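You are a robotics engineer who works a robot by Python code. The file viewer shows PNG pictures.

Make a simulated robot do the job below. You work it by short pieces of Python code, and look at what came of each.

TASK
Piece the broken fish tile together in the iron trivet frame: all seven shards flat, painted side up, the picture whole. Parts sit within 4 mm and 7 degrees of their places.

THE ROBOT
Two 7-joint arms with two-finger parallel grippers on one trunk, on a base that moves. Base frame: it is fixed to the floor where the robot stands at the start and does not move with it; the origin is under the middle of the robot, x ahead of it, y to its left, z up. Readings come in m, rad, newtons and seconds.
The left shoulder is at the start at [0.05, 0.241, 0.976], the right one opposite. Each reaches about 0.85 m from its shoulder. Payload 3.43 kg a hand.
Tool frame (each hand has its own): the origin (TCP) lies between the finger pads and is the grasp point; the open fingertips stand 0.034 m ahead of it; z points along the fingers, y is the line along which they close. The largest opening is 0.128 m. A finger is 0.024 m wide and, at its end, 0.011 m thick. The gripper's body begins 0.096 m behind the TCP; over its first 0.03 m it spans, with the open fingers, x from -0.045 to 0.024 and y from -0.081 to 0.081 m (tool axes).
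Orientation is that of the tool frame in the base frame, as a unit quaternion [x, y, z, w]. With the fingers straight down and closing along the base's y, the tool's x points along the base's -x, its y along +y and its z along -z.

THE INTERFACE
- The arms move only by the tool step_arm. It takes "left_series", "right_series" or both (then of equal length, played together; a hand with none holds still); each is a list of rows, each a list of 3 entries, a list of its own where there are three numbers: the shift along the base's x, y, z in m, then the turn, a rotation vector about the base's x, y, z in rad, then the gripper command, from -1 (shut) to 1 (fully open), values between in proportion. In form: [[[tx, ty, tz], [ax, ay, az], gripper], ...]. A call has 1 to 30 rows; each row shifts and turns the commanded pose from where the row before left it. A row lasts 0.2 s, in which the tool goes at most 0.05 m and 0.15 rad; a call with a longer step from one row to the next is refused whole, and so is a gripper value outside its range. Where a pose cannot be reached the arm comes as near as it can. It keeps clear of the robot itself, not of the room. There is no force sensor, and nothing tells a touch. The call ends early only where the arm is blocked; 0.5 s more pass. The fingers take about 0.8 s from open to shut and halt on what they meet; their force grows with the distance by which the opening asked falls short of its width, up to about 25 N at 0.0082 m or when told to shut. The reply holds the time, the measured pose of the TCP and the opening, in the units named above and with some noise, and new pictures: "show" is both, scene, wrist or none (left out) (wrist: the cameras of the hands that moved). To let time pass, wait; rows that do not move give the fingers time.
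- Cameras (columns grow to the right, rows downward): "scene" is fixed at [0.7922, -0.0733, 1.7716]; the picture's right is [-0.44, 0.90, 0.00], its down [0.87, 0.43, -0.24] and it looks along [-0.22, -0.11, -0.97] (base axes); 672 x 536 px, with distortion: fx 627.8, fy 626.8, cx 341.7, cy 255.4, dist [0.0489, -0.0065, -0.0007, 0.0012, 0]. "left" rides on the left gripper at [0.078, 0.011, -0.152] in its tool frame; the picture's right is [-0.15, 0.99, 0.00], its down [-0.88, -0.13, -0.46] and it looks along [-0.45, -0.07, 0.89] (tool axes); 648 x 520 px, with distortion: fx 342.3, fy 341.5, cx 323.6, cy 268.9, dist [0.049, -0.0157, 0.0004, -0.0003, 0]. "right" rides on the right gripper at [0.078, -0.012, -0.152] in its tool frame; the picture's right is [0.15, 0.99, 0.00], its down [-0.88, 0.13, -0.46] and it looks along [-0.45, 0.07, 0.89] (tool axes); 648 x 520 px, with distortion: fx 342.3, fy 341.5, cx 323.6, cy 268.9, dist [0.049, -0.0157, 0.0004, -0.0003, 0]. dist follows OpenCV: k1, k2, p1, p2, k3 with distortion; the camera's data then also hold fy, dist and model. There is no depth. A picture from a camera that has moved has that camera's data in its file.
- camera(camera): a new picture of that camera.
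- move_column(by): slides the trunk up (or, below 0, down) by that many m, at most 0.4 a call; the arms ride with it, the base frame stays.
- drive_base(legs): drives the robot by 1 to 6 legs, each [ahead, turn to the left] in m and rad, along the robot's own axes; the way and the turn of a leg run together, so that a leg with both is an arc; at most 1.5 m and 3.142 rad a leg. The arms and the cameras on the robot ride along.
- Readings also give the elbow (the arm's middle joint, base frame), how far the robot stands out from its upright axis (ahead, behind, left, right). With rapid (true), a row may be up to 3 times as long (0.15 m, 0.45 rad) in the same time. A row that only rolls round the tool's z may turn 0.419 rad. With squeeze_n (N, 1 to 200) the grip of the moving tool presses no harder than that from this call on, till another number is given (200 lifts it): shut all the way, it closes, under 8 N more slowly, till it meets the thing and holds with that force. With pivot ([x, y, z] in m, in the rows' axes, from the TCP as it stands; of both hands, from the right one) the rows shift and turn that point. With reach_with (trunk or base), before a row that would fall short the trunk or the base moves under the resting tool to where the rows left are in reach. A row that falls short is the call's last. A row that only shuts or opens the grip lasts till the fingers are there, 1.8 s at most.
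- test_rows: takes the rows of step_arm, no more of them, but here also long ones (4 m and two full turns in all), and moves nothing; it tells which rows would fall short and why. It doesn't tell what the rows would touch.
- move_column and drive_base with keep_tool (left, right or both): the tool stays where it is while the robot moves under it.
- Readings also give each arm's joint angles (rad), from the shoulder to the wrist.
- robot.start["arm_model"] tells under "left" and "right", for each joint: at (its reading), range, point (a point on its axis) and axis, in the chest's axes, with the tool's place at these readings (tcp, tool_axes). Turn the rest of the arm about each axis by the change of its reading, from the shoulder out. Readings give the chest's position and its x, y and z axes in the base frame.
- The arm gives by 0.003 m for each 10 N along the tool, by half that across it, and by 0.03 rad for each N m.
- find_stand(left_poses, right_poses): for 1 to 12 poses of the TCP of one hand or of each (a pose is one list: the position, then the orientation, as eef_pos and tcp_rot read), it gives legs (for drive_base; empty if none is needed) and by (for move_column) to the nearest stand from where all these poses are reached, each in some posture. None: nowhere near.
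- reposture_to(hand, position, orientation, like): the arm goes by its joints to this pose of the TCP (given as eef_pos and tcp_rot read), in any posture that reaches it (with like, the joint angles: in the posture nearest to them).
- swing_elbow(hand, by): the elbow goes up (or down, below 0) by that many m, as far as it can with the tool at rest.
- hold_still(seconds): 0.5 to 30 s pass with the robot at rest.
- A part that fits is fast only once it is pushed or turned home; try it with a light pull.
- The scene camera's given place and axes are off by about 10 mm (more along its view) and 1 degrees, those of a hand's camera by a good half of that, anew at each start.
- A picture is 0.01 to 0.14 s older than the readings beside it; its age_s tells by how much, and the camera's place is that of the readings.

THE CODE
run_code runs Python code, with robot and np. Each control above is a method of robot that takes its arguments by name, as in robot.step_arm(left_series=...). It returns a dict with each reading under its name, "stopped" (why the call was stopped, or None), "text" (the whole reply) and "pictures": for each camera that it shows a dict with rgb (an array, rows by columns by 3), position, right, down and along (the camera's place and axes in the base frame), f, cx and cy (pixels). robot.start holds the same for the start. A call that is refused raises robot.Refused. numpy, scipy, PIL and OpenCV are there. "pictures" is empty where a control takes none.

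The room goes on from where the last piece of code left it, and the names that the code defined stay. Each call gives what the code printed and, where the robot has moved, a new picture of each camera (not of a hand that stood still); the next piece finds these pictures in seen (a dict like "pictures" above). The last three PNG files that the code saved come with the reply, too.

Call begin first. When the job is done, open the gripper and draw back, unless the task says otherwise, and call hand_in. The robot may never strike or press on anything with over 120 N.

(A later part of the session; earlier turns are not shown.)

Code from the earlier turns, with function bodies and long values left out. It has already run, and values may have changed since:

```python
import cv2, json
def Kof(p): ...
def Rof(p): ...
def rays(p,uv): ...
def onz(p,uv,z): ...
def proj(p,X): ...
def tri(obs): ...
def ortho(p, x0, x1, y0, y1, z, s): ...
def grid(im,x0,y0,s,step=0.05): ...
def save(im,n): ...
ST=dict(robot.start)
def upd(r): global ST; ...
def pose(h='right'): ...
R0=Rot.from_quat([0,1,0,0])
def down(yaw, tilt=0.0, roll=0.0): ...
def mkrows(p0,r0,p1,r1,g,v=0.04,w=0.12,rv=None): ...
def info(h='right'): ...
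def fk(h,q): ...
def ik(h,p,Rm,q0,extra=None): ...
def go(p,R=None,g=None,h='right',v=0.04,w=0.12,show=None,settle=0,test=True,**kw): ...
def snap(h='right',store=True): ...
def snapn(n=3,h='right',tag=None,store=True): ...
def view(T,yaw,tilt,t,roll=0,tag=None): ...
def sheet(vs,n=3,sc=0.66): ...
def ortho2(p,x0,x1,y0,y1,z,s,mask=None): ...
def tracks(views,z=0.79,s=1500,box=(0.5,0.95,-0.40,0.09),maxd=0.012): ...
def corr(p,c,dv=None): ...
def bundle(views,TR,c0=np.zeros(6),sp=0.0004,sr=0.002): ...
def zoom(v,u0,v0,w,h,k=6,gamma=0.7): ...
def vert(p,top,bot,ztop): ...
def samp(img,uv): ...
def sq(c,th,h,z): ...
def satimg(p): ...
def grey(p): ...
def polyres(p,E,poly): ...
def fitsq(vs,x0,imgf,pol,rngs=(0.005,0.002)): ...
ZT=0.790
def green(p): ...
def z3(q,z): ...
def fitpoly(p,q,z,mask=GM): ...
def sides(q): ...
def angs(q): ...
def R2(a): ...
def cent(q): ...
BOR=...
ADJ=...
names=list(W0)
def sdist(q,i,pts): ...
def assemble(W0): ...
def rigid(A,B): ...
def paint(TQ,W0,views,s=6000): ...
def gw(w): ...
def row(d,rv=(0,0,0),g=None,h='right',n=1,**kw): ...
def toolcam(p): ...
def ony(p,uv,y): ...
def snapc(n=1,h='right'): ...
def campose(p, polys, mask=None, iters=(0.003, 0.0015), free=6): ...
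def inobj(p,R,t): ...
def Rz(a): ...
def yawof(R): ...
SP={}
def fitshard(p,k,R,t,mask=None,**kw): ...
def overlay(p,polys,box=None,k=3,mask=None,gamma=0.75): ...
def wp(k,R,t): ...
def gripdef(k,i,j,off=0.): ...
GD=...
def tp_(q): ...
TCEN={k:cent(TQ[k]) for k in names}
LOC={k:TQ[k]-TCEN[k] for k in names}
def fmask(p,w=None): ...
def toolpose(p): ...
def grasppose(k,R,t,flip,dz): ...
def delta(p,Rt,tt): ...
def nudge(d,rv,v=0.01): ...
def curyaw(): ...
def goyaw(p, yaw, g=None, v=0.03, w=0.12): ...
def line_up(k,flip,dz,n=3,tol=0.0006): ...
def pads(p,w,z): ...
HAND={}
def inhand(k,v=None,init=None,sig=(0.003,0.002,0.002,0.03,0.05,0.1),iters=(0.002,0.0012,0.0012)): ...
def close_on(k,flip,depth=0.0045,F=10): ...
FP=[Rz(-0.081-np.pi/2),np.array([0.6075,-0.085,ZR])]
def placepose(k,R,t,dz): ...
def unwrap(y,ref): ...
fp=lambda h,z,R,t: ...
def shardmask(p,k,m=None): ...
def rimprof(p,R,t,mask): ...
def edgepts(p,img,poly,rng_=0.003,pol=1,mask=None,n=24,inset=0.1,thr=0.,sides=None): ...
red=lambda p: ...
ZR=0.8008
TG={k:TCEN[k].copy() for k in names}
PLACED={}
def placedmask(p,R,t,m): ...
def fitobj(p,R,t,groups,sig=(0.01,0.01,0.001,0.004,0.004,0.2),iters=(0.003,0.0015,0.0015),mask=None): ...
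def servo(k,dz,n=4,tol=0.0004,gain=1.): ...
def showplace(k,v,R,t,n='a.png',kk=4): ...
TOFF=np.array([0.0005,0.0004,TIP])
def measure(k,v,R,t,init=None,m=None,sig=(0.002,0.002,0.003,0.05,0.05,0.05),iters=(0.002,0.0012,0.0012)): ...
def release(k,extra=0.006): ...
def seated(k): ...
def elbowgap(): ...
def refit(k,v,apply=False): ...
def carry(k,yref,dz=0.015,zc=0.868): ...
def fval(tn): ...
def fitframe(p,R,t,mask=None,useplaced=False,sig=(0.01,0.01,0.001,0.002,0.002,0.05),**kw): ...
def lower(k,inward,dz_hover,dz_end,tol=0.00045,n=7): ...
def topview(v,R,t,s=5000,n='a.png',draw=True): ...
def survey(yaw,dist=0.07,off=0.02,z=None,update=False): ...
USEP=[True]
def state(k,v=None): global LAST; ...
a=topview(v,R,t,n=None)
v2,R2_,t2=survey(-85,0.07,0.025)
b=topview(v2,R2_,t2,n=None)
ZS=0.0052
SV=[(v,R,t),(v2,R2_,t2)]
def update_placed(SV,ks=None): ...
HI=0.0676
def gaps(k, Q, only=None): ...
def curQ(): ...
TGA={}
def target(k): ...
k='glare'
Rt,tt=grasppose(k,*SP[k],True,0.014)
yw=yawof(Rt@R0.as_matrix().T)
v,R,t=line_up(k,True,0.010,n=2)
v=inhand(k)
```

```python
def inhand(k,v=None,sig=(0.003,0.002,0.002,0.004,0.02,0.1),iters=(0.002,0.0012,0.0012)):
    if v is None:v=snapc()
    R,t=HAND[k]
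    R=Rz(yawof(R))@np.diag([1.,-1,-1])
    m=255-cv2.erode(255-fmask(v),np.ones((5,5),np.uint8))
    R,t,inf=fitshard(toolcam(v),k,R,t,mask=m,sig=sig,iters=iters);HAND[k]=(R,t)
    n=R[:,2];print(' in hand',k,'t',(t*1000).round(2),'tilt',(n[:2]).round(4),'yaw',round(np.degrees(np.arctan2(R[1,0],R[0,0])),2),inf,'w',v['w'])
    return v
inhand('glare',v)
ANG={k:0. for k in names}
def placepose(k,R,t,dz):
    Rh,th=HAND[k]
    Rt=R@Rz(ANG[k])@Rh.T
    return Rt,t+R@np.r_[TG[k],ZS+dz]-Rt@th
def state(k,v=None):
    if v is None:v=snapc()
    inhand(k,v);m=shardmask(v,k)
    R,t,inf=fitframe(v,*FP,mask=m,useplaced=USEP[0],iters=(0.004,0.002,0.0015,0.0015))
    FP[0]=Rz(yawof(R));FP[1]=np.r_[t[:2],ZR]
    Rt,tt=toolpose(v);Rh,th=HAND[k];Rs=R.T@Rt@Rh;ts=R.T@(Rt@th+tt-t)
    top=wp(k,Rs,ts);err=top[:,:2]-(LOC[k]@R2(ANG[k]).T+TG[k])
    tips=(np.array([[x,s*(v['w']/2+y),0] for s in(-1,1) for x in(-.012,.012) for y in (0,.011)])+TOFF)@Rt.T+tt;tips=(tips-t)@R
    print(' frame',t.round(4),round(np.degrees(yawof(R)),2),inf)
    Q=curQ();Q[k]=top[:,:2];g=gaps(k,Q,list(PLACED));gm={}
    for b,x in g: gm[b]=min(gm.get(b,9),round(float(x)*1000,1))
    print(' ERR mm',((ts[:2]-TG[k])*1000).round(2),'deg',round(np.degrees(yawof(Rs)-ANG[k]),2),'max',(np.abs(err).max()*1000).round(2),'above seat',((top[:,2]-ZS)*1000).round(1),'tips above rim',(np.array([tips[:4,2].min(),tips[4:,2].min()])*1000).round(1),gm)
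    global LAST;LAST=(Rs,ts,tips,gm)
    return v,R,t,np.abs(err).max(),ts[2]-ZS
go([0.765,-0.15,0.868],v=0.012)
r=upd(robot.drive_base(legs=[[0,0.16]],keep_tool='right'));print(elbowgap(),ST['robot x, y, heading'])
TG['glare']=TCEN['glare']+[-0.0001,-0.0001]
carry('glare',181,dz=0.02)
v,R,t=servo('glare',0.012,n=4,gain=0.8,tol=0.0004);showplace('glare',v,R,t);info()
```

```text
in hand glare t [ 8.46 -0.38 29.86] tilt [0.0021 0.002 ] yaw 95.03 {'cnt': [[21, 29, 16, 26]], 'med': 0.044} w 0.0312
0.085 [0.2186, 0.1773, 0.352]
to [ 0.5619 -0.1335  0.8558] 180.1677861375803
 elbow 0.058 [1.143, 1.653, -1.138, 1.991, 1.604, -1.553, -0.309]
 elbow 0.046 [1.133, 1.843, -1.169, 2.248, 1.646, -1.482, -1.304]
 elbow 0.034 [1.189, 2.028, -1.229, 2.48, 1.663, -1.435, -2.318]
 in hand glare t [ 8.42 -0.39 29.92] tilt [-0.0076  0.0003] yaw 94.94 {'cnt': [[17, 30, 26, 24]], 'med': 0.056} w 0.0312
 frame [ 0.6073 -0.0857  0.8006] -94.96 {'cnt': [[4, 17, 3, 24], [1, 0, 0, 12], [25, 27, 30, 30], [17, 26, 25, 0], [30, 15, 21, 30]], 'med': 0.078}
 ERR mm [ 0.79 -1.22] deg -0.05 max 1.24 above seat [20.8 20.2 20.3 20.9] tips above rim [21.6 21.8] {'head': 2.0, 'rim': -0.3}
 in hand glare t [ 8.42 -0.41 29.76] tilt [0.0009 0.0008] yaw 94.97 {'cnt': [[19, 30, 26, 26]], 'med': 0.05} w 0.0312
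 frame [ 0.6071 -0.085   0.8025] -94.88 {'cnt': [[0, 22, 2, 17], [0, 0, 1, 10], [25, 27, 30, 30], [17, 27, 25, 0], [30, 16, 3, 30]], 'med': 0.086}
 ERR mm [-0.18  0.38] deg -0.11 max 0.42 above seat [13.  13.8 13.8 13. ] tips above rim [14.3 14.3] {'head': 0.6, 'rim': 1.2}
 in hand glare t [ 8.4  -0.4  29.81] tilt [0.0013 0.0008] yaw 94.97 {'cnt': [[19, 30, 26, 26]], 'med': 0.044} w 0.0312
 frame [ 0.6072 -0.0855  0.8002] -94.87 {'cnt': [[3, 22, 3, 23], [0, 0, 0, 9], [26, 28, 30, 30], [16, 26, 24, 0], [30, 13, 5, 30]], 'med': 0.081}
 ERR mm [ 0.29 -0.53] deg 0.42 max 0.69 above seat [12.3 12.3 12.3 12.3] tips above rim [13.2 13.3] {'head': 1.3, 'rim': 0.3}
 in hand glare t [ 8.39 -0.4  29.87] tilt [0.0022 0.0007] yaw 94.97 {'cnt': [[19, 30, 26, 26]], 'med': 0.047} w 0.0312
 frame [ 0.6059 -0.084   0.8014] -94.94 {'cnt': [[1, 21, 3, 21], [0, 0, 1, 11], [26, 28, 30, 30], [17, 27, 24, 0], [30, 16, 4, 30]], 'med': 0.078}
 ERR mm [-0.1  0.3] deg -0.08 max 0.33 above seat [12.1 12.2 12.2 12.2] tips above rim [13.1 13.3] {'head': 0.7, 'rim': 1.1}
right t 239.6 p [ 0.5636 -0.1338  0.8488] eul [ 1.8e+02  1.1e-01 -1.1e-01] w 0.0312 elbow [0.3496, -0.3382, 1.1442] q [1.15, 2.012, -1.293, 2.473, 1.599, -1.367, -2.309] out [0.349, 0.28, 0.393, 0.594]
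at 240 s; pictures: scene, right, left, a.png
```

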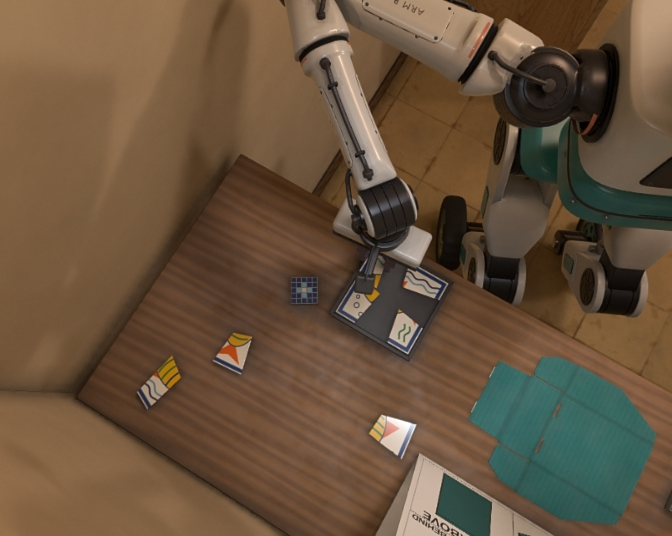

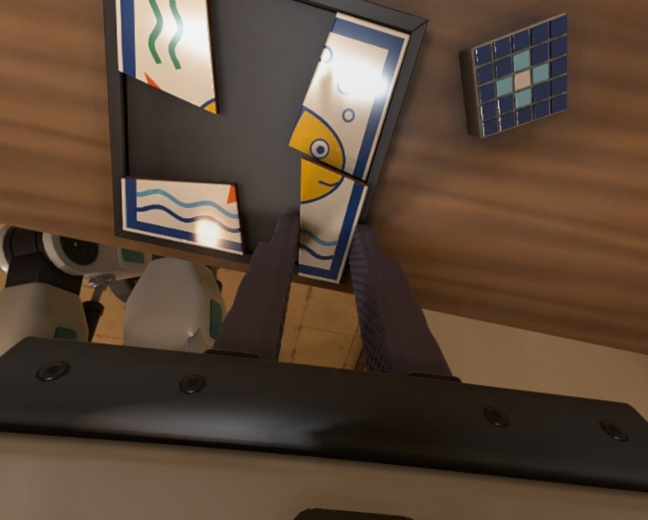

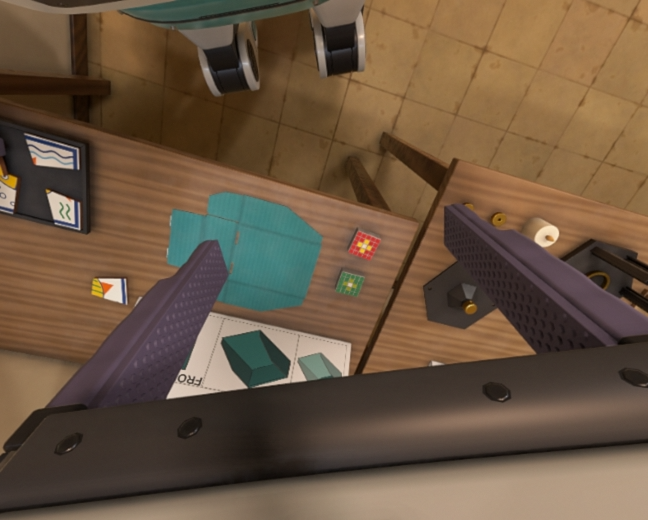

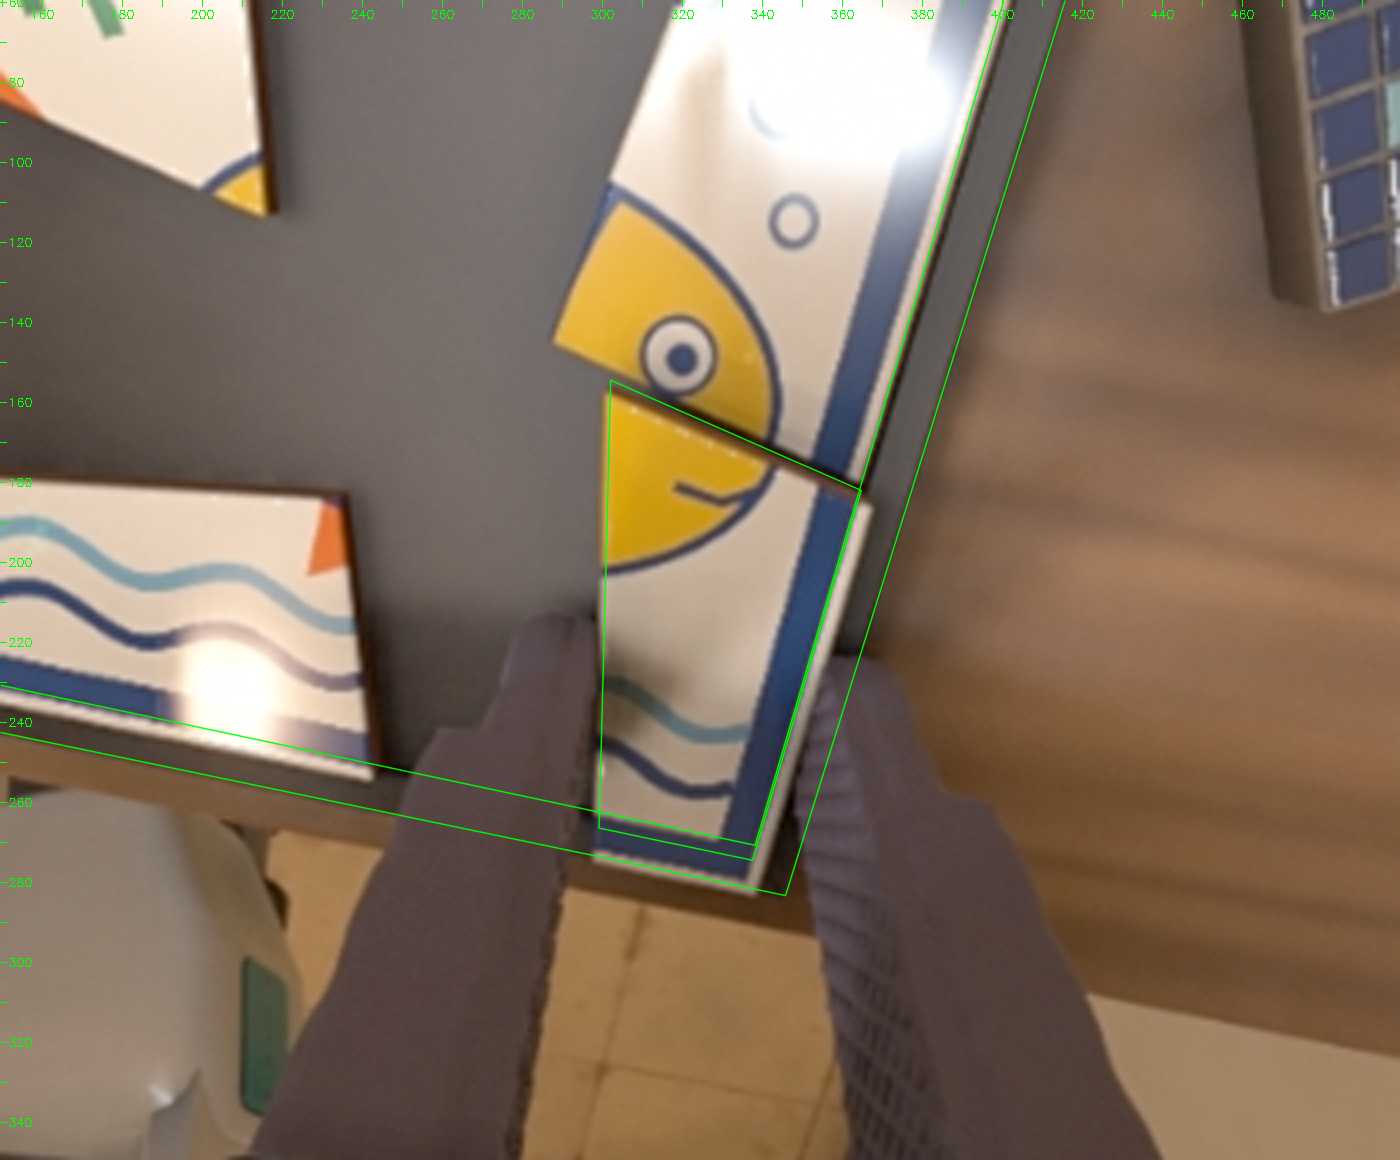

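```python
k='glare'
TG[k]=TCEN[k]+[-0.001,-0.0009];v,R,t=servo(k,0.012,n=3,gain=0.7,tol=0.0005)
v,R,t=servo(k,0.007,n=2,gain=1,tol=0.0005)
print('--');TG[k]=TCEN[k]+[-0.001,0.0003];v,R,t=servo(k,0.007,n=4,gain=0.6,tol=0.0005)
v,R,t=servo(k,0.002,n=2,gain=1,tol=0.0005)
print('--');TG[k]=TCEN[k]+[0.0001,-0.0001];v,R,t=servo(k,0.001,n=7,gain=0.55,tol=0.0004)
```

```text
in hand glare t [ 8.4  -0.4  29.82] tilt [0.0019 0.0007] yaw 94.97 {'cnt': [[19, 30, 26, 26]], 'med': 0.05} w 0.0312
 frame [ 0.6059 -0.084   0.8014] -94.94 {'cnt': [[2, 21, 3, 20], [0, 0, 0, 10], [26, 28, 30, 30], [17, 26, 24, 0], [30, 15, 4, 30]], 'med': 0.079}
 ERR mm [0.8  1.11] deg -0.07 max 1.14 above seat [12.2 12.2 12.3 12.3] tips above rim [13.1 13.3] {'head': 0.7, 'rim': 1.2}
 in hand glare t [ 8.39 -0.4  29.84] tilt [0.0016 0.0006] yaw 94.97 {'cnt': [[19, 30, 26, 26]], 'med': 0.044} w 0.0312
 frame [ 0.6067 -0.0851  0.8002] -94.95 {'cnt': [[1, 20, 3, 17], [0, 0, 0, 5], [25, 28, 30, 30], [17, 27, 24, 0], [30, 14, 4, 30]], 'med': 0.087}
 ERR mm [-0.03  0.6 ] deg -0.09 max 0.64 above seat [12.1 12.1 12.1 12.1] tips above rim [13.1 13.2] {'head': 1.3, 'rim': 0.7}
 in hand glare t [ 8.39 -0.4  29.85] tilt [0.0015 0.0005] yaw 94.97 {'cnt': [[18, 30, 26, 26]], 'med': 0.039} w 0.0312
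 frame [ 0.6067 -0.0851  0.8002] -94.94 {'cnt': [[3, 22, 2, 18], [0, 0, 0, 5], [25, 28, 30, 29], [17, 27, 25, 0], [30, 14, 4, 30]], 'med': 0.078}
 ERR mm [-0.08  0.55] deg -0.09 max 0.58 above seat [12.  12.  12.1 12.1] tips above rim [13.  13.1] {'head': 1.4, 'rim': 0.6}
 in hand glare t [ 8.4  -0.4  29.82] tilt [0.0012 0.0005] yaw 94.97 {'cnt': [[19, 30, 26, 26]], 'med': 0.05} w 0.0312
 frame [ 0.6067 -0.0851  0.8002] -94.95 {'cnt': [[4, 21, 2, 14], [0, 0, 0, 5], [25, 28, 30, 29], [17, 27, 25, 0], [30, 14, 4, 30]], 'med': 0.08}
 ERR mm [-0.08  0.57] deg -0.08 max 0.6 above seat [12.1 12.  12.1 12.1] tips above rim [13.  13.1] {'head': 1.3, 'rim': 0.6}
 in hand glare t [ 8.44 -0.41 29.75] tilt [0.0021 0.0006] yaw 94.96 {'cnt': [[19, 30, 26, 26]], 'med': 0.047} w 0.0312
 frame [ 0.6075 -0.0863  0.8015] -95.03 {'cnt': [[1, 21, 2, 10], [0, 0, 0, 2], [24, 27, 30, 30], [16, 28, 23, 0], [30, 14, 3, 30]], 'med': 0.08}
 ERR mm [-0.28  0.23] deg -0.02 max 0.29 above seat [7.2 7.4 7.3 7.1] tips above rim [8.3 8.2] {'head': 1.7, 'rim': 0.3}
--
 in hand glare t [ 8.43 -0.41 29.78] tilt [0.0024 0.0006] yaw 94.95 {'cnt': [[20, 30, 26, 26]], 'med': 0.044} w 0.0312
 frame [ 0.6075 -0.0863  0.8015] -95.03 {'cnt': [[0, 21, 2, 11], [0, 0, 0, 4], [24, 28, 30, 30], [16, 28, 23, 0], [30, 16, 3, 30]], 'med': 0.079}
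 ERR mm [-0.27 -0.98] deg -0.01 max 0.98 above seat [7.1 7.3 7.3 7.1] tips above rim [8.2 8.1] {'head': 1.7, 'rim': 0.3}
 in hand glare t [ 8.42 -0.4  29.83] tilt [0.0032 0.0007] yaw 94.96 {'cnt': [[20, 30, 26, 26]], 'med': 0.045} w 0.0312
 frame [ 0.6074 -0.0861  0.8015] -94.96 {'cnt': [[0, 21, 2, 19], [0, 0, 0, 9], [24, 27, 30, 30], [16, 28, 23, 0], [30, 16, 3, 30]], 'med': 0.079}
 ERR mm [-0.08 -0.86] deg -0.08 max 0.88 above seat [7.1 7.5 7.4 7. ] tips above rim [8.3 8.1] {'head': 1.6, 'rim': 0.4}
 in hand glare t [ 8.42 -0.41 29.83] tilt [0.0035 0.0008] yaw 94.96 {'cnt': [[19, 30, 26, 26]], 'med': 0.039} w 0.0312
 frame [ 0.6072 -0.0837  0.8012] -94.91 {'cnt': [[1, 21, 2, 4], [0, 0, 0, 7], [26, 27, 30, 30], [16, 29, 23, 0], [30, 14, 3, 30]], 'med': 0.072}
 ERR mm [-0.02 -0.84] deg -0.08 max 0.87 above seat [7.  7.2 7.2 7.1] tips above rim [8.1 8.1] {'head': 1.5, 'rim': 0.4}
 in hand glare t [ 8.43 -0.41 29.8 ] tilt [0.0046 0.0007] yaw 94.96 {'cnt': [[20, 30, 26, 26]], 'med': 0.043} w 0.0312
 frame [ 0.6074 -0.0847  0.7998] -94.91 {'cnt': [[0, 21, 2, 11], [0, 0, 0, 3], [26, 27, 30, 30], [16, 28, 23, 0], [30, 14, 3, 30]], 'med': 0.083}
 ERR mm [ 0.56 -0.2 ] deg 0.27 max 0.73 above seat [7.  6.8 6.8 6.9] tips above rim [7.8 7.7] {'head': 0.7, 'rim': 1.0}
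 in hand glare t [ 8.42 -0.4  29.85] tilt [0.0056 0.0008] yaw 94.94 {'cnt': [[21, 30, 26, 26]], 'med': 0.045} w 0.0312
 frame [ 0.6074 -0.0847  0.7998] -94.91 {'cnt': [[2, 21, 2, 8], [0, 0, 0, 3], [26, 27, 30, 30], [16, 28, 23, 0], [30, 14, 3, 30]], 'med': 0.08}
 ERR mm [ 0.57 -0.21] deg 0.28 max 0.74 above seat [6.9 6.8 6.7 6.8] tips above rim [7.8 7.7] {'head': 0.7, 'rim': 1.0}
 in hand glare t [ 8.48 -0.39 29.59] tilt [0.0008 0.0008] yaw 95.01 {'cnt': [[20, 30, 25, 30]], 'med': 0.044} w 0.0312
 frame [ 0.6068 -0.0847  0.8011] -94.95 {'cnt': [[3, 21, 2, 13], [0, 0, 0, 5], [25, 29, 30, 30], [16, 28, 23, 0], [30, 13, 3, 30]], 'med': 0.084}
 ERR mm [-0.29  0.08] deg -0.29 max 0.47 above seat [2.2 1.8 1.8 2. ] tips above rim [2.7 2.6] {'head': 0.7, 'rim': 1.3}
--
 in hand glare t [ 8.49 -0.4  29.58] tilt [0.0002 0.0007] yaw 95.01 {'cnt': [[20, 30, 25, 30]], 'med': 0.04} w 0.0312
 frame [ 0.6068 -0.0847  0.8011] -94.95 {'cnt': [[3, 21, 2, 11], [0, 0, 0, 4], [24, 29, 30, 30], [16, 28, 23, 0], [30, 14, 3, 30]], 'med': 0.086}
 ERR mm [-1.4   0.48] deg -0.29 max 1.58 above seat [2.2 1.8 1.7 2. ] tips above rim [2.6 2.6] {'head': 0.7, 'rim': 1.3}
 in hand glare t [ 8.43 -0.41 29.74] tilt [0.0013 0.0002] yaw 95.02 {'cnt': [[20, 30, 26, 30]], 'med': 0.04} w 0.0312
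 frame [ 0.6072 -0.0842  0.8016] -94.91 {'cnt': [[1, 21, 1, 3], [0, 0, 0, 6], [25, 27, 30, 29], [15, 28, 23, 0], [30, 14, 3, 30]], 'med': 0.078}
 ERR mm [-0.64  0.35] deg 0.16 max 0.74 above seat [0.9 1.1 1.1 1. ] tips above rim [1.9 2. ] {'head': 0.6, 'rim': 1.2}
 in hand glare t [ 8.43 -0.41 29.88] tilt [0.0054 0.0006] yaw 94.99 {'cnt': [[20, 30, 26, 30]], 'med': 0.039} w 0.0312
 frame [ 0.6075 -0.0839  0.8015] -94.82 {'cnt': [[1, 21, 1, 4], [0, 0, 0, 8], [24, 27, 30, 30], [15, 27, 23, 0], [30, 17, 3, 30]], 'med': 0.076}
 ERR mm [-0.42  0.03] deg 0.08 max 0.46 above seat [0.8 1.1 1.2 0.9] tips above rim [2.  2.1] {'head': 0.9, 'rim': 0.9}
 in hand glare t [ 8.44 -0.41 29.83] tilt [0.0048 0.0007] yaw 94.98 {'cnt': [[20, 30, 26, 30]], 'med': 0.037} w 0.0312
 frame [ 0.6075 -0.0839  0.8015] -94.82 {'cnt': [[1, 21, 1, 6], [0, 0, 0, 7], [24, 27, 30, 30], [15, 27, 23, 0], [30, 16, 3, 30]], 'med': 0.073}
 ERR mm [-0.41  0.06] deg 0.09 max 0.46 above seat [0.9 1.2 1.2 1. ] tips above rim [2.  2.1] {'head': 0.9, 'rim': 0.9}
 in hand glare t [ 8.22 -0.39 30.21] tilt [0.0041 0.0002] yaw 94.96 {'cnt': [[20, 30, 27, 27]], 'med': 0.044} w 0.0312
 frame [ 0.6061 -0.0837  0.8013] -94.98 {'cnt': [[0, 21, 1, 13], [0, 0, 0, 10], [25, 27, 30, 29], [15, 28, 24, 0], [30, 16, 4, 30]], 'med': 0.084}
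 ERR mm [0.51 0.39] deg 0.11 max 0.58 above seat [0.4 0.6 0.7 0.5] tips above rim [1.9 2. ] {'head': 0.4, 'rim': 0.3}
 in hand glare t [ 8.34 -0.42 30.04] tilt [0.0055 0.0003] yaw 94.97 {'cnt': [[18, 30, 27, 30]], 'med': 0.039} w 0.0312
 frame [ 0.6069 -0.084   0.8022] -94.82 {'cnt': [[4, 21, 1, 14], [0, 0, 0, 10], [24, 27, 30, 30], [15, 27, 24, 0], [30, 16, 4, 30]], 'med': 0.087}
 ERR mm [0.44 0.06] deg -0.21 max 0.57 above seat [0.5 0.2 0.4 0.7] tips above rim [1.4 1.6] {'head': 0.8, 'rim': 0.3}
 in hand glare t [ 8.43 -0.41 29.9 ] tilt [0.0057 0.0007] yaw 94.96 {'cnt': [[20, 30, 26, 30]], 'med': 0.043} w 0.0312
 frame [ 0.6073 -0.085   0.8012] -94.92 {'cnt': [[2, 21, 1, 3], [0, 0, 0, 3], [25, 28, 30, 30], [15, 28, 23, 0], [30, 16, 4, 30]], 'med': 0.069}
 ERR mm [-0.27 -0.38] deg -0.15 max 0.42 above seat [1.3 1.3 1.2 1.2] tips above rim [2.3 2.2] {'head': 1.3, 'rim': 0.5}
at 250 s; pictures: scene, right
```

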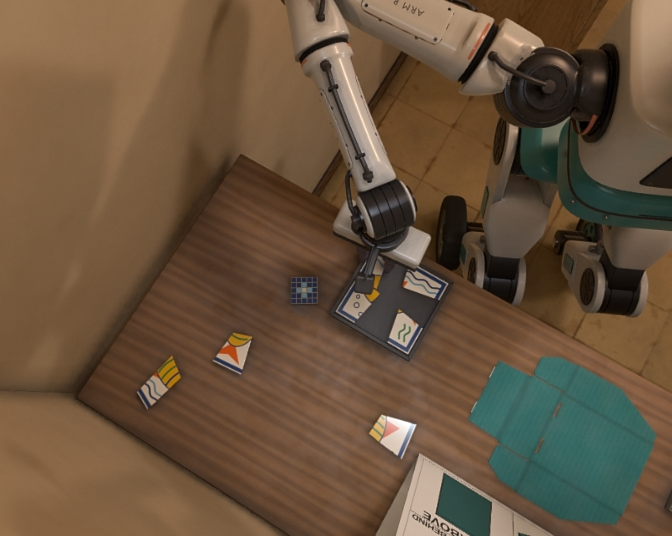

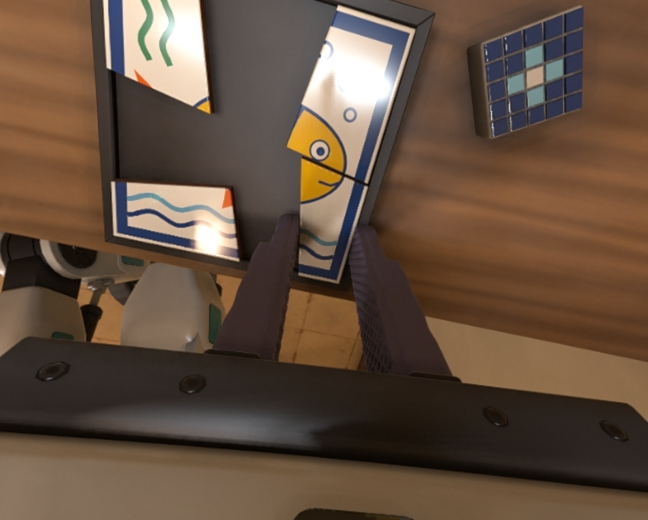

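```python
release('glare');v,R,t=seated('glare')
goyaw([0.62,-0.09,0.88],np.radians(95),g=1.0)
SV=[survey(95,0.07,0.025),survey(5,0.07,0.025)];update_placed(SV);print(elbowgap())
save(np.hstack([topview(*s,n=None) for s in SV]),'b.png')
for k in ('tail','fin','belly'): target(k)
k='tail';GD[k]=gripdef(k,1,3,0.003);print(GD[k])
Rt,tt=grasppose(k,*SP[k],True,0.014);yw=yawof(Rt@R0.as_matrix().T);print(tt,np.degrees(yw))
goyaw(np.r_[tt[:2],0.875],yw,g=gw(GD[k]['w']+0.018));goyaw(tt,yw,v=0.01)
v,R,t=line_up(k,True,0.010,n=2);info()
save(overlay(v,[wp(k,R,t)]+pads(v,v['w'],ZT),k=5),'a.png')
```

```text
opened 0.0373
frame [ 0.6072 -0.0842  0.8009] -94.92 {'cnt': [[22, 23, 6, 25], [1, 0, 3, 12]], 'med': 0.045}
  seated glare err mm [ 0.11 -0.11] deg -0.23 top z [4.7 4.6 4.5 4.5] {'cnt': [[26, 30, 30, 30]], 'med': 0.036}
  seated glare err mm [0.04 0.08] deg -0.15 top z [5.2 5.2 5.2 5.2] {'cnt': [[26, 30, 30, 30]], 'med': 0.062}
frame [ 0.6067 -0.0853  0.8012] -94.86 {'cnt': [[29, 28, 23, 29], [6, 0, 14, 12]], 'med': 0.065}
  seated wave err mm [-0.11  0.45] deg 0.06 top z [5.9 5.9 5.8 5.8] {'cnt': [[24, 28, 30, 30]], 'med': 0.055}
  seated weed err mm [ 0.07 -0.33] deg -0.08 top z [4.8 5.  4.9 4.7] {'cnt': [[29, 25, 27, 5]], 'med': 0.043}
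  seated head err mm [ 0.22 -0.29] deg -0.48 top z [4.8 4.3 3.4 4. ] {'cnt': [[30, 26, 26, 30]], 'med': 0.068}
  seated glare err mm [ 0.15 -0.13] deg -0.2 top z [5.4 4.9 4.9 5.4] {'cnt': [[30, 30, 30, 30]], 'med': 0.033}
frame [ 0.6072 -0.085   0.8015] -94.86 {'cnt': [[29, 23, 29, 30], [9, 0, 14, 11]], 'med': 0.058}
  seated wave err mm [-0.65 -0.3 ] deg 0.02 top z [3.8 4.  4.9 4.9] {'cnt': [[25, 28, 30, 30]], 'med': 0.041}
  seated weed err mm [ 0.1  -0.74] deg -0.03 top z [5.  5.3 5.3 5. ] {'cnt': [[30, 23, 28, 30]], 'med': 0.047}
  seated head err mm [-0.01 -0.38] deg -0.66 top z [5.  4.5 4.6 5.3] {'cnt': [[27, 22, 27, 16]], 'med': 0.055}
  seated glare err mm [-0.05 -0.34] deg -0.18 top z [5.1 4.8 4.6 4.7] {'cnt': [[25, 30, 30, 27]], 'med': 0.032}
wave [([-0.25, 0.33], np.float64(0.03)), ([-0.56, -0.27], np.float64(0.06))]
weed [([0.18, -0.33], np.float64(-0.17)), ([0.09, -0.75], np.float64(-0.04))]
head [([0.21, -0.28], np.float64(-0.46)), ([-0.01, -0.45], np.float64(-0.5))]
glare [([0.15, -0.13], np.float64(-0.16)), ([-0.1, -0.32], np.float64(-0.21))]
0.058
tail target offset [ 0.28 -0.29] -0.01 [('weed', np.float64(1.2)), ('weed', np.float64(1.3)), ('wave', np.float64(1.1)), ('wave', np.float64(1.1)), ('belly', np.float64(1.3)), ('belly', np.float64(1.3)), ('fin', np.float64(2.1)), ('fin', np.float64(2.1)), ('rim', np.float64(1.2)), ('rim', np.float64(1.2))]
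fin target offset [ 0.14 -0.23] -0.05 [('weed', np.float64(1.5)), ('weed', np.float64(1.8)), ('head', np.float64(2.0)), ('head', np.float64(1.2)), ('belly', np.float64(1.2)), ('belly', np.float64(1.4)), ('tail', np.float64(1.6)), ('tail', np.float64(1.7)), ('rim', np.float64(1.0)), ('rim', np.float64(1.3))]
belly target offset [-0.09 -0.01] -0.01 [('glare', np.float64(1.4)), ('glare', np.float64(1.8)), ('wave', np.float64(1.9)), ('wave', np.float64(1.8)), ('tail', np.float64(1.5)), ('tail', np.float64(1.4)), ('fin', np.float64(1.6)), ('fin', np.float64(1.4)), ('head', np.float64(1.0)), ('head', np.float64(1.1)), ('rim', np.float64(0.9)), ('rim', np.float64(0.9))]
{'a': array([ 0.11611877, -0.99323534]), 'c': array([0.99323534, 0.11611877]), 'cen': array([0.00100473, 0.00917876]), 'w': np.float64(0.05815536801004218), 'half': np.float64(6.6705212814976695)}
[ 0.79362919 -0.28623301  0.838     ] -82.74856532378536
tail t [ 0.7943 -0.2763  0.7899] {'cnt': [[22, 30, 27, 30]], 'med': 0.025} d [ 0.5  0.9 -2.9] rv [ 0.    -0.002  0.003]
tail t [ 0.7928 -0.2768  0.7908] {'cnt': [[22, 30, 26, 30]], 'med': 0.032} d [-0.1 -0.6 -0.4] rv [ 0.002 -0.004  0.004]
right t 268.7 p [ 0.7929 -0.2857  0.8342] eul [-8.278e+01 -1.600e-01 -1.000e-02] w 0.0761 elbow [0.494, -0.3051, 1.0796] q [0.953, 1.478, -0.963, 1.278, 1.52, -1.55, 1.58] out [0.45, 0.28, 0.394, 0.68]
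at 269 s; pictures: scene, right, b.png, a.png
```

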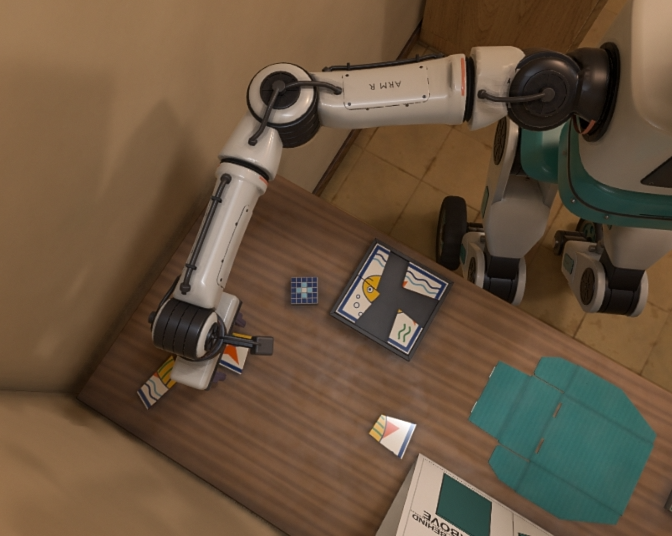

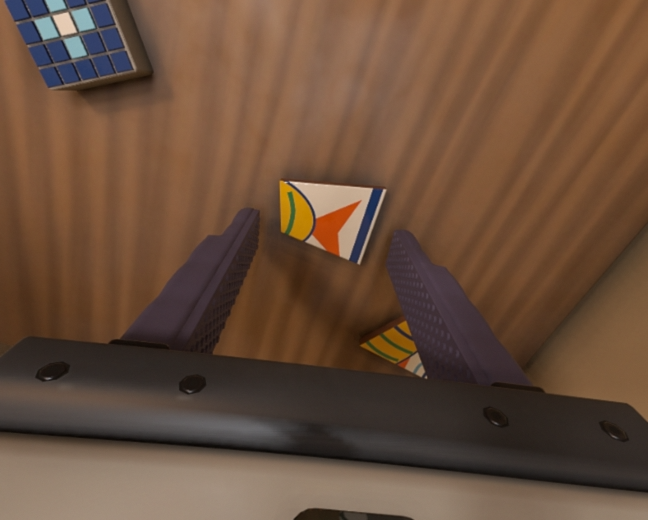

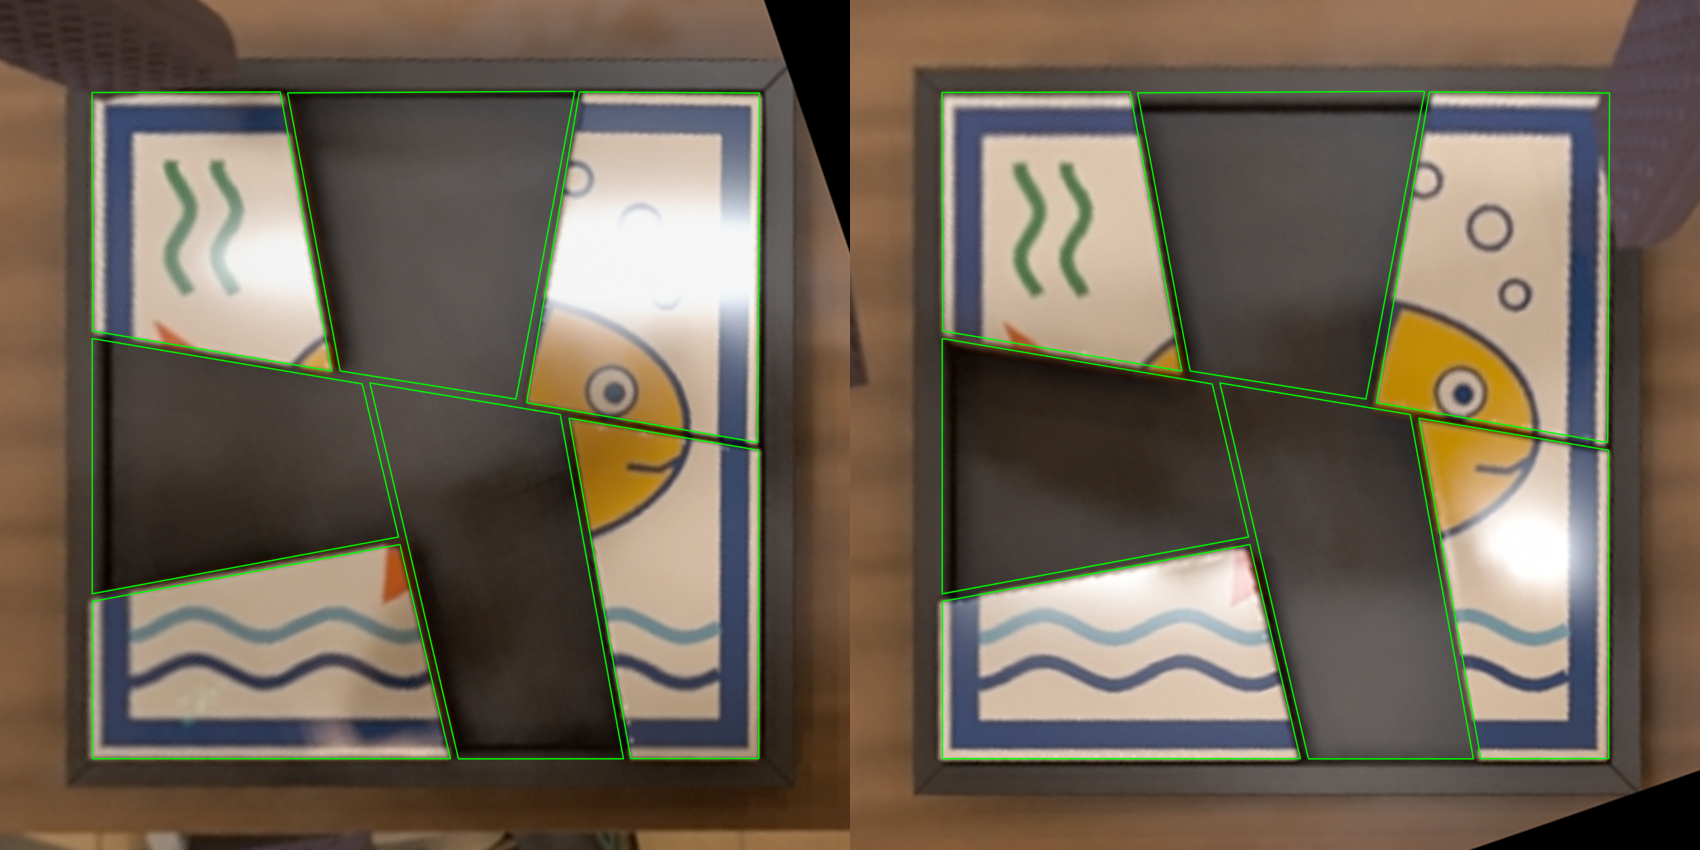

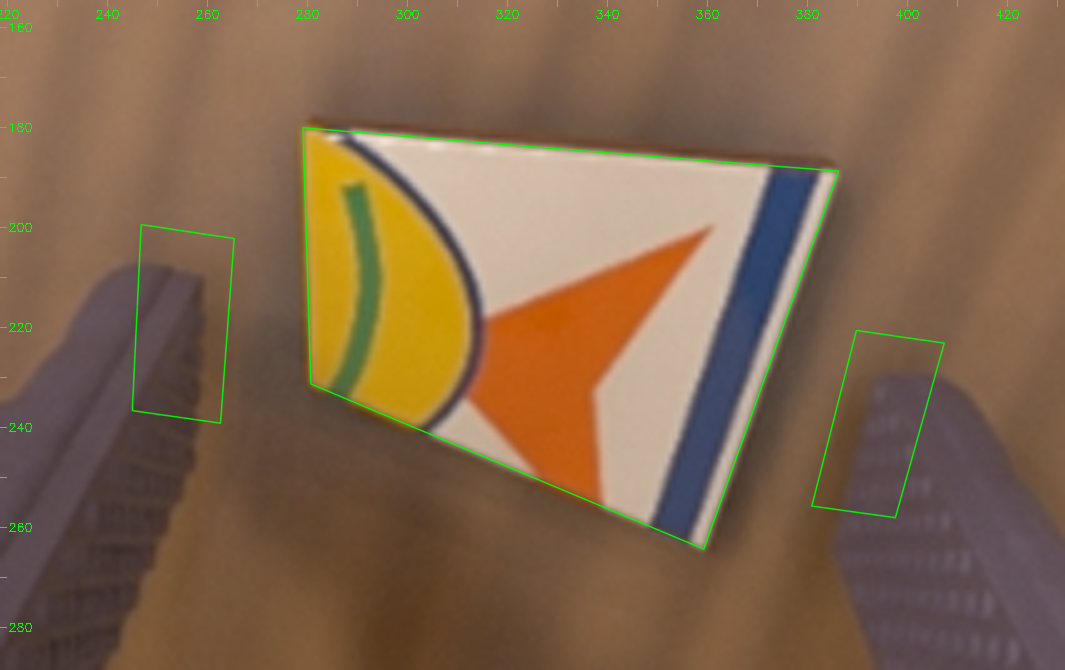

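```python
k='tail'
v=close_on(k,True,depth=0.0048)
row([0,0,0.012],n=3);row([0,0,0],n=2);v=inhand(k);refit(k,v)
TG[k]=TCEN[k]+[0.0006,-0.0003]
carry(k,2,dz=0.02)
v,R,t=servo(k,0.0125,n=5,gain=0.7,tol=0.0004);showplace(k,v,R,t);info()
```

```text
tail t [ 0.7936 -0.2766  0.7904] {'cnt': [[20, 30, 26, 30]], 'med': 0.037} d [ 0.5  0.5 -0.9] rv [-0.    -0.001  0.002]
tail t [ 0.7937 -0.276   0.7902] {'cnt': [[19, 30, 27, 30]], 'med': 0.028} d [-1.  -0.9  0.8] rv [-0.001  0.003 -0.003]
tail t [ 0.7937 -0.2764  0.7907] {'cnt': [[22, 30, 26, 30]], 'med': 0.027} d [ 0.8 -0.1 -0.6] rv [-0.001  0.003 -0.003]
tail t [ 0.7942 -0.2749  0.7893] {'cnt': [[21, 30, 26, 30]], 'med': 0.035} d [0.1 0.8 0.2] rv [ 0.001 -0.003  0.003]
 before [10.33  2.73 28.98] -83.52
 in hand tail t [10.13  2.16 29.21] tilt [0.001  0.0001] yaw -83.6 {'cnt': [[18, 24, 25, 16]], 'med': 0.044} w 0.057
 in hand tail t [10.12  2.16 29.22] tilt [0.001 0.   ] yaw -83.61 {'cnt': [[21, 23, 25, 16]], 'med': 0.045} w 0.057
refit [26 25 27 18] [[-0.06, 0.05], [0.0, -0.11], [0.01, 0.08], [0.06, -0.06]]
to [ 0.6124 -0.0467  0.8552] 1.533311223250735
 elbow 0.058 [0.923, 1.646, -0.942, 1.742, 1.616, -1.545, 1.405]
 elbow 0.058 [0.974, 1.684, -0.976, 2.103, 1.62, -1.538, 1.257]
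 elbow 0.067 [0.972, 1.567, -0.929, 2.375, 1.602, -1.6, 1.136]
 in hand tail t [10.16  2.11 29.05] tilt [-0.0088 -0.0001] yaw -83.51 {'cnt': [[4, 15, 25, 14]], 'med': 0.036} w 0.057
 frame [ 0.6064 -0.0857  0.8014] -94.82 {'cnt': [[25, 29, 16, 16], [4, 0, 0, 0], [24, 1, 24, 30], [25, 0, 23, 30], [22, 6, 26, 30], [28, 30, 30, 25]], 'med': 0.08}
 ERR mm [-0.6  -0.85] deg 0.2 max 0.94 above seat [20.7 20.9 21.6 21.1] tips above rim [21.  21.4] {'weed': 2.1, 'wave': 0.2, 'rim': 0.9}
 in hand tail t [10.21  2.14 28.86] tilt [-0.0094 -0.0005] yaw -83.58 {'cnt': [[4, 17, 25, 15]], 'med': 0.038} w 0.057
 frame [ 0.6066 -0.0848  0.8008] -94.85 {'cnt': [[20, 25, 12, 17], [2, 0, 0, 0], [24, 0, 27, 30], [26, 0, 25, 30], [22, 4, 27, 30], [27, 30, 30, 26]], 'med': 0.07}
 ERR mm [ 0.05 -0.66] deg 0.25 max 0.77 above seat [15.1 14.8 14.8 15.1] tips above rim [15.1 14.8] {'weed': 1.7, 'wave': 0.2, 'rim': 1.5}
 in hand tail t [10.24  2.13 28.81] tilt [-0.0104 -0.0005] yaw -83.59 {'cnt': [[5, 17, 25, 14]], 'med': 0.04} w 0.057
 frame [ 0.6073 -0.0851  0.8007] -94.77 {'cnt': [[22, 30, 14, 17], [4, 0, 0, 0], [23, 0, 27, 30], [26, 0, 26, 30], [22, 4, 26, 30], [28, 30, 30, 28]], 'med': 0.076}
 ERR mm [-0.24  0.22] deg -0.28 max 0.36 above seat [13.8 13.9 14.1 13.9] tips above rim [13.8 14. ] {'weed': 0.9, 'wave': 1.1, 'rim': 1.2}
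 in hand tail t [10.23  2.13 28.81] tilt [-0.0098 -0.0002] yaw -83.56 {'cnt': [[4, 19, 25, 15]], 'med': 0.042} w 0.057
 frame [ 0.6067 -0.0847  0.8011] -94.71 {'cnt': [[24, 27, 14, 21], [3, 0, 0, 0], [24, 0, 26, 30], [26, 0, 25, 30], [22, 4, 27, 30], [28, 30, 30, 26]], 'med': 0.079}
 ERR mm [0.5  0.52] deg -0.01 max 0.53 above seat [12.  12.1 12.2 12. ] tips above rim [12.  12.1] {'weed': 0.6, 'wave': 1.4, 'rim': 2.0}
 in hand tail t [10.23  2.12 28.82] tilt [-0.0095 -0.0005] yaw -83.55 {'cnt': [[4, 17, 25, 14]], 'med': 0.04} w 0.057
 frame [ 0.6076 -0.0843  0.8021] -94.89 {'cnt': [[22, 22, 15, 20], [2, 0, 0, 0], [24, 0, 29, 30], [27, 0, 26, 30], [23, 5, 27, 30], [28, 30, 30, 26]], 'med': 0.069}
 ERR mm [-0.33  0.09] deg 0.17 max 0.41 above seat [12.8 12.5 12.5 12.8] tips above rim [12.8 12.4] {'weed': 1.1, 'wave': 1.1, 'rim': 1.1}
right t 285.9 p [ 0.612  -0.0467  0.8488] eul [ 1.84 -0.68 -0.47] w 0.057 elbow [0.4765, -0.3165, 1.0926] q [0.929, 1.56, -0.963, 2.389, 1.525, -1.553, 1.147] out [0.349, 0.28, 0.394, 0.614]
at 286 s; pictures: scene, right, a.png
```

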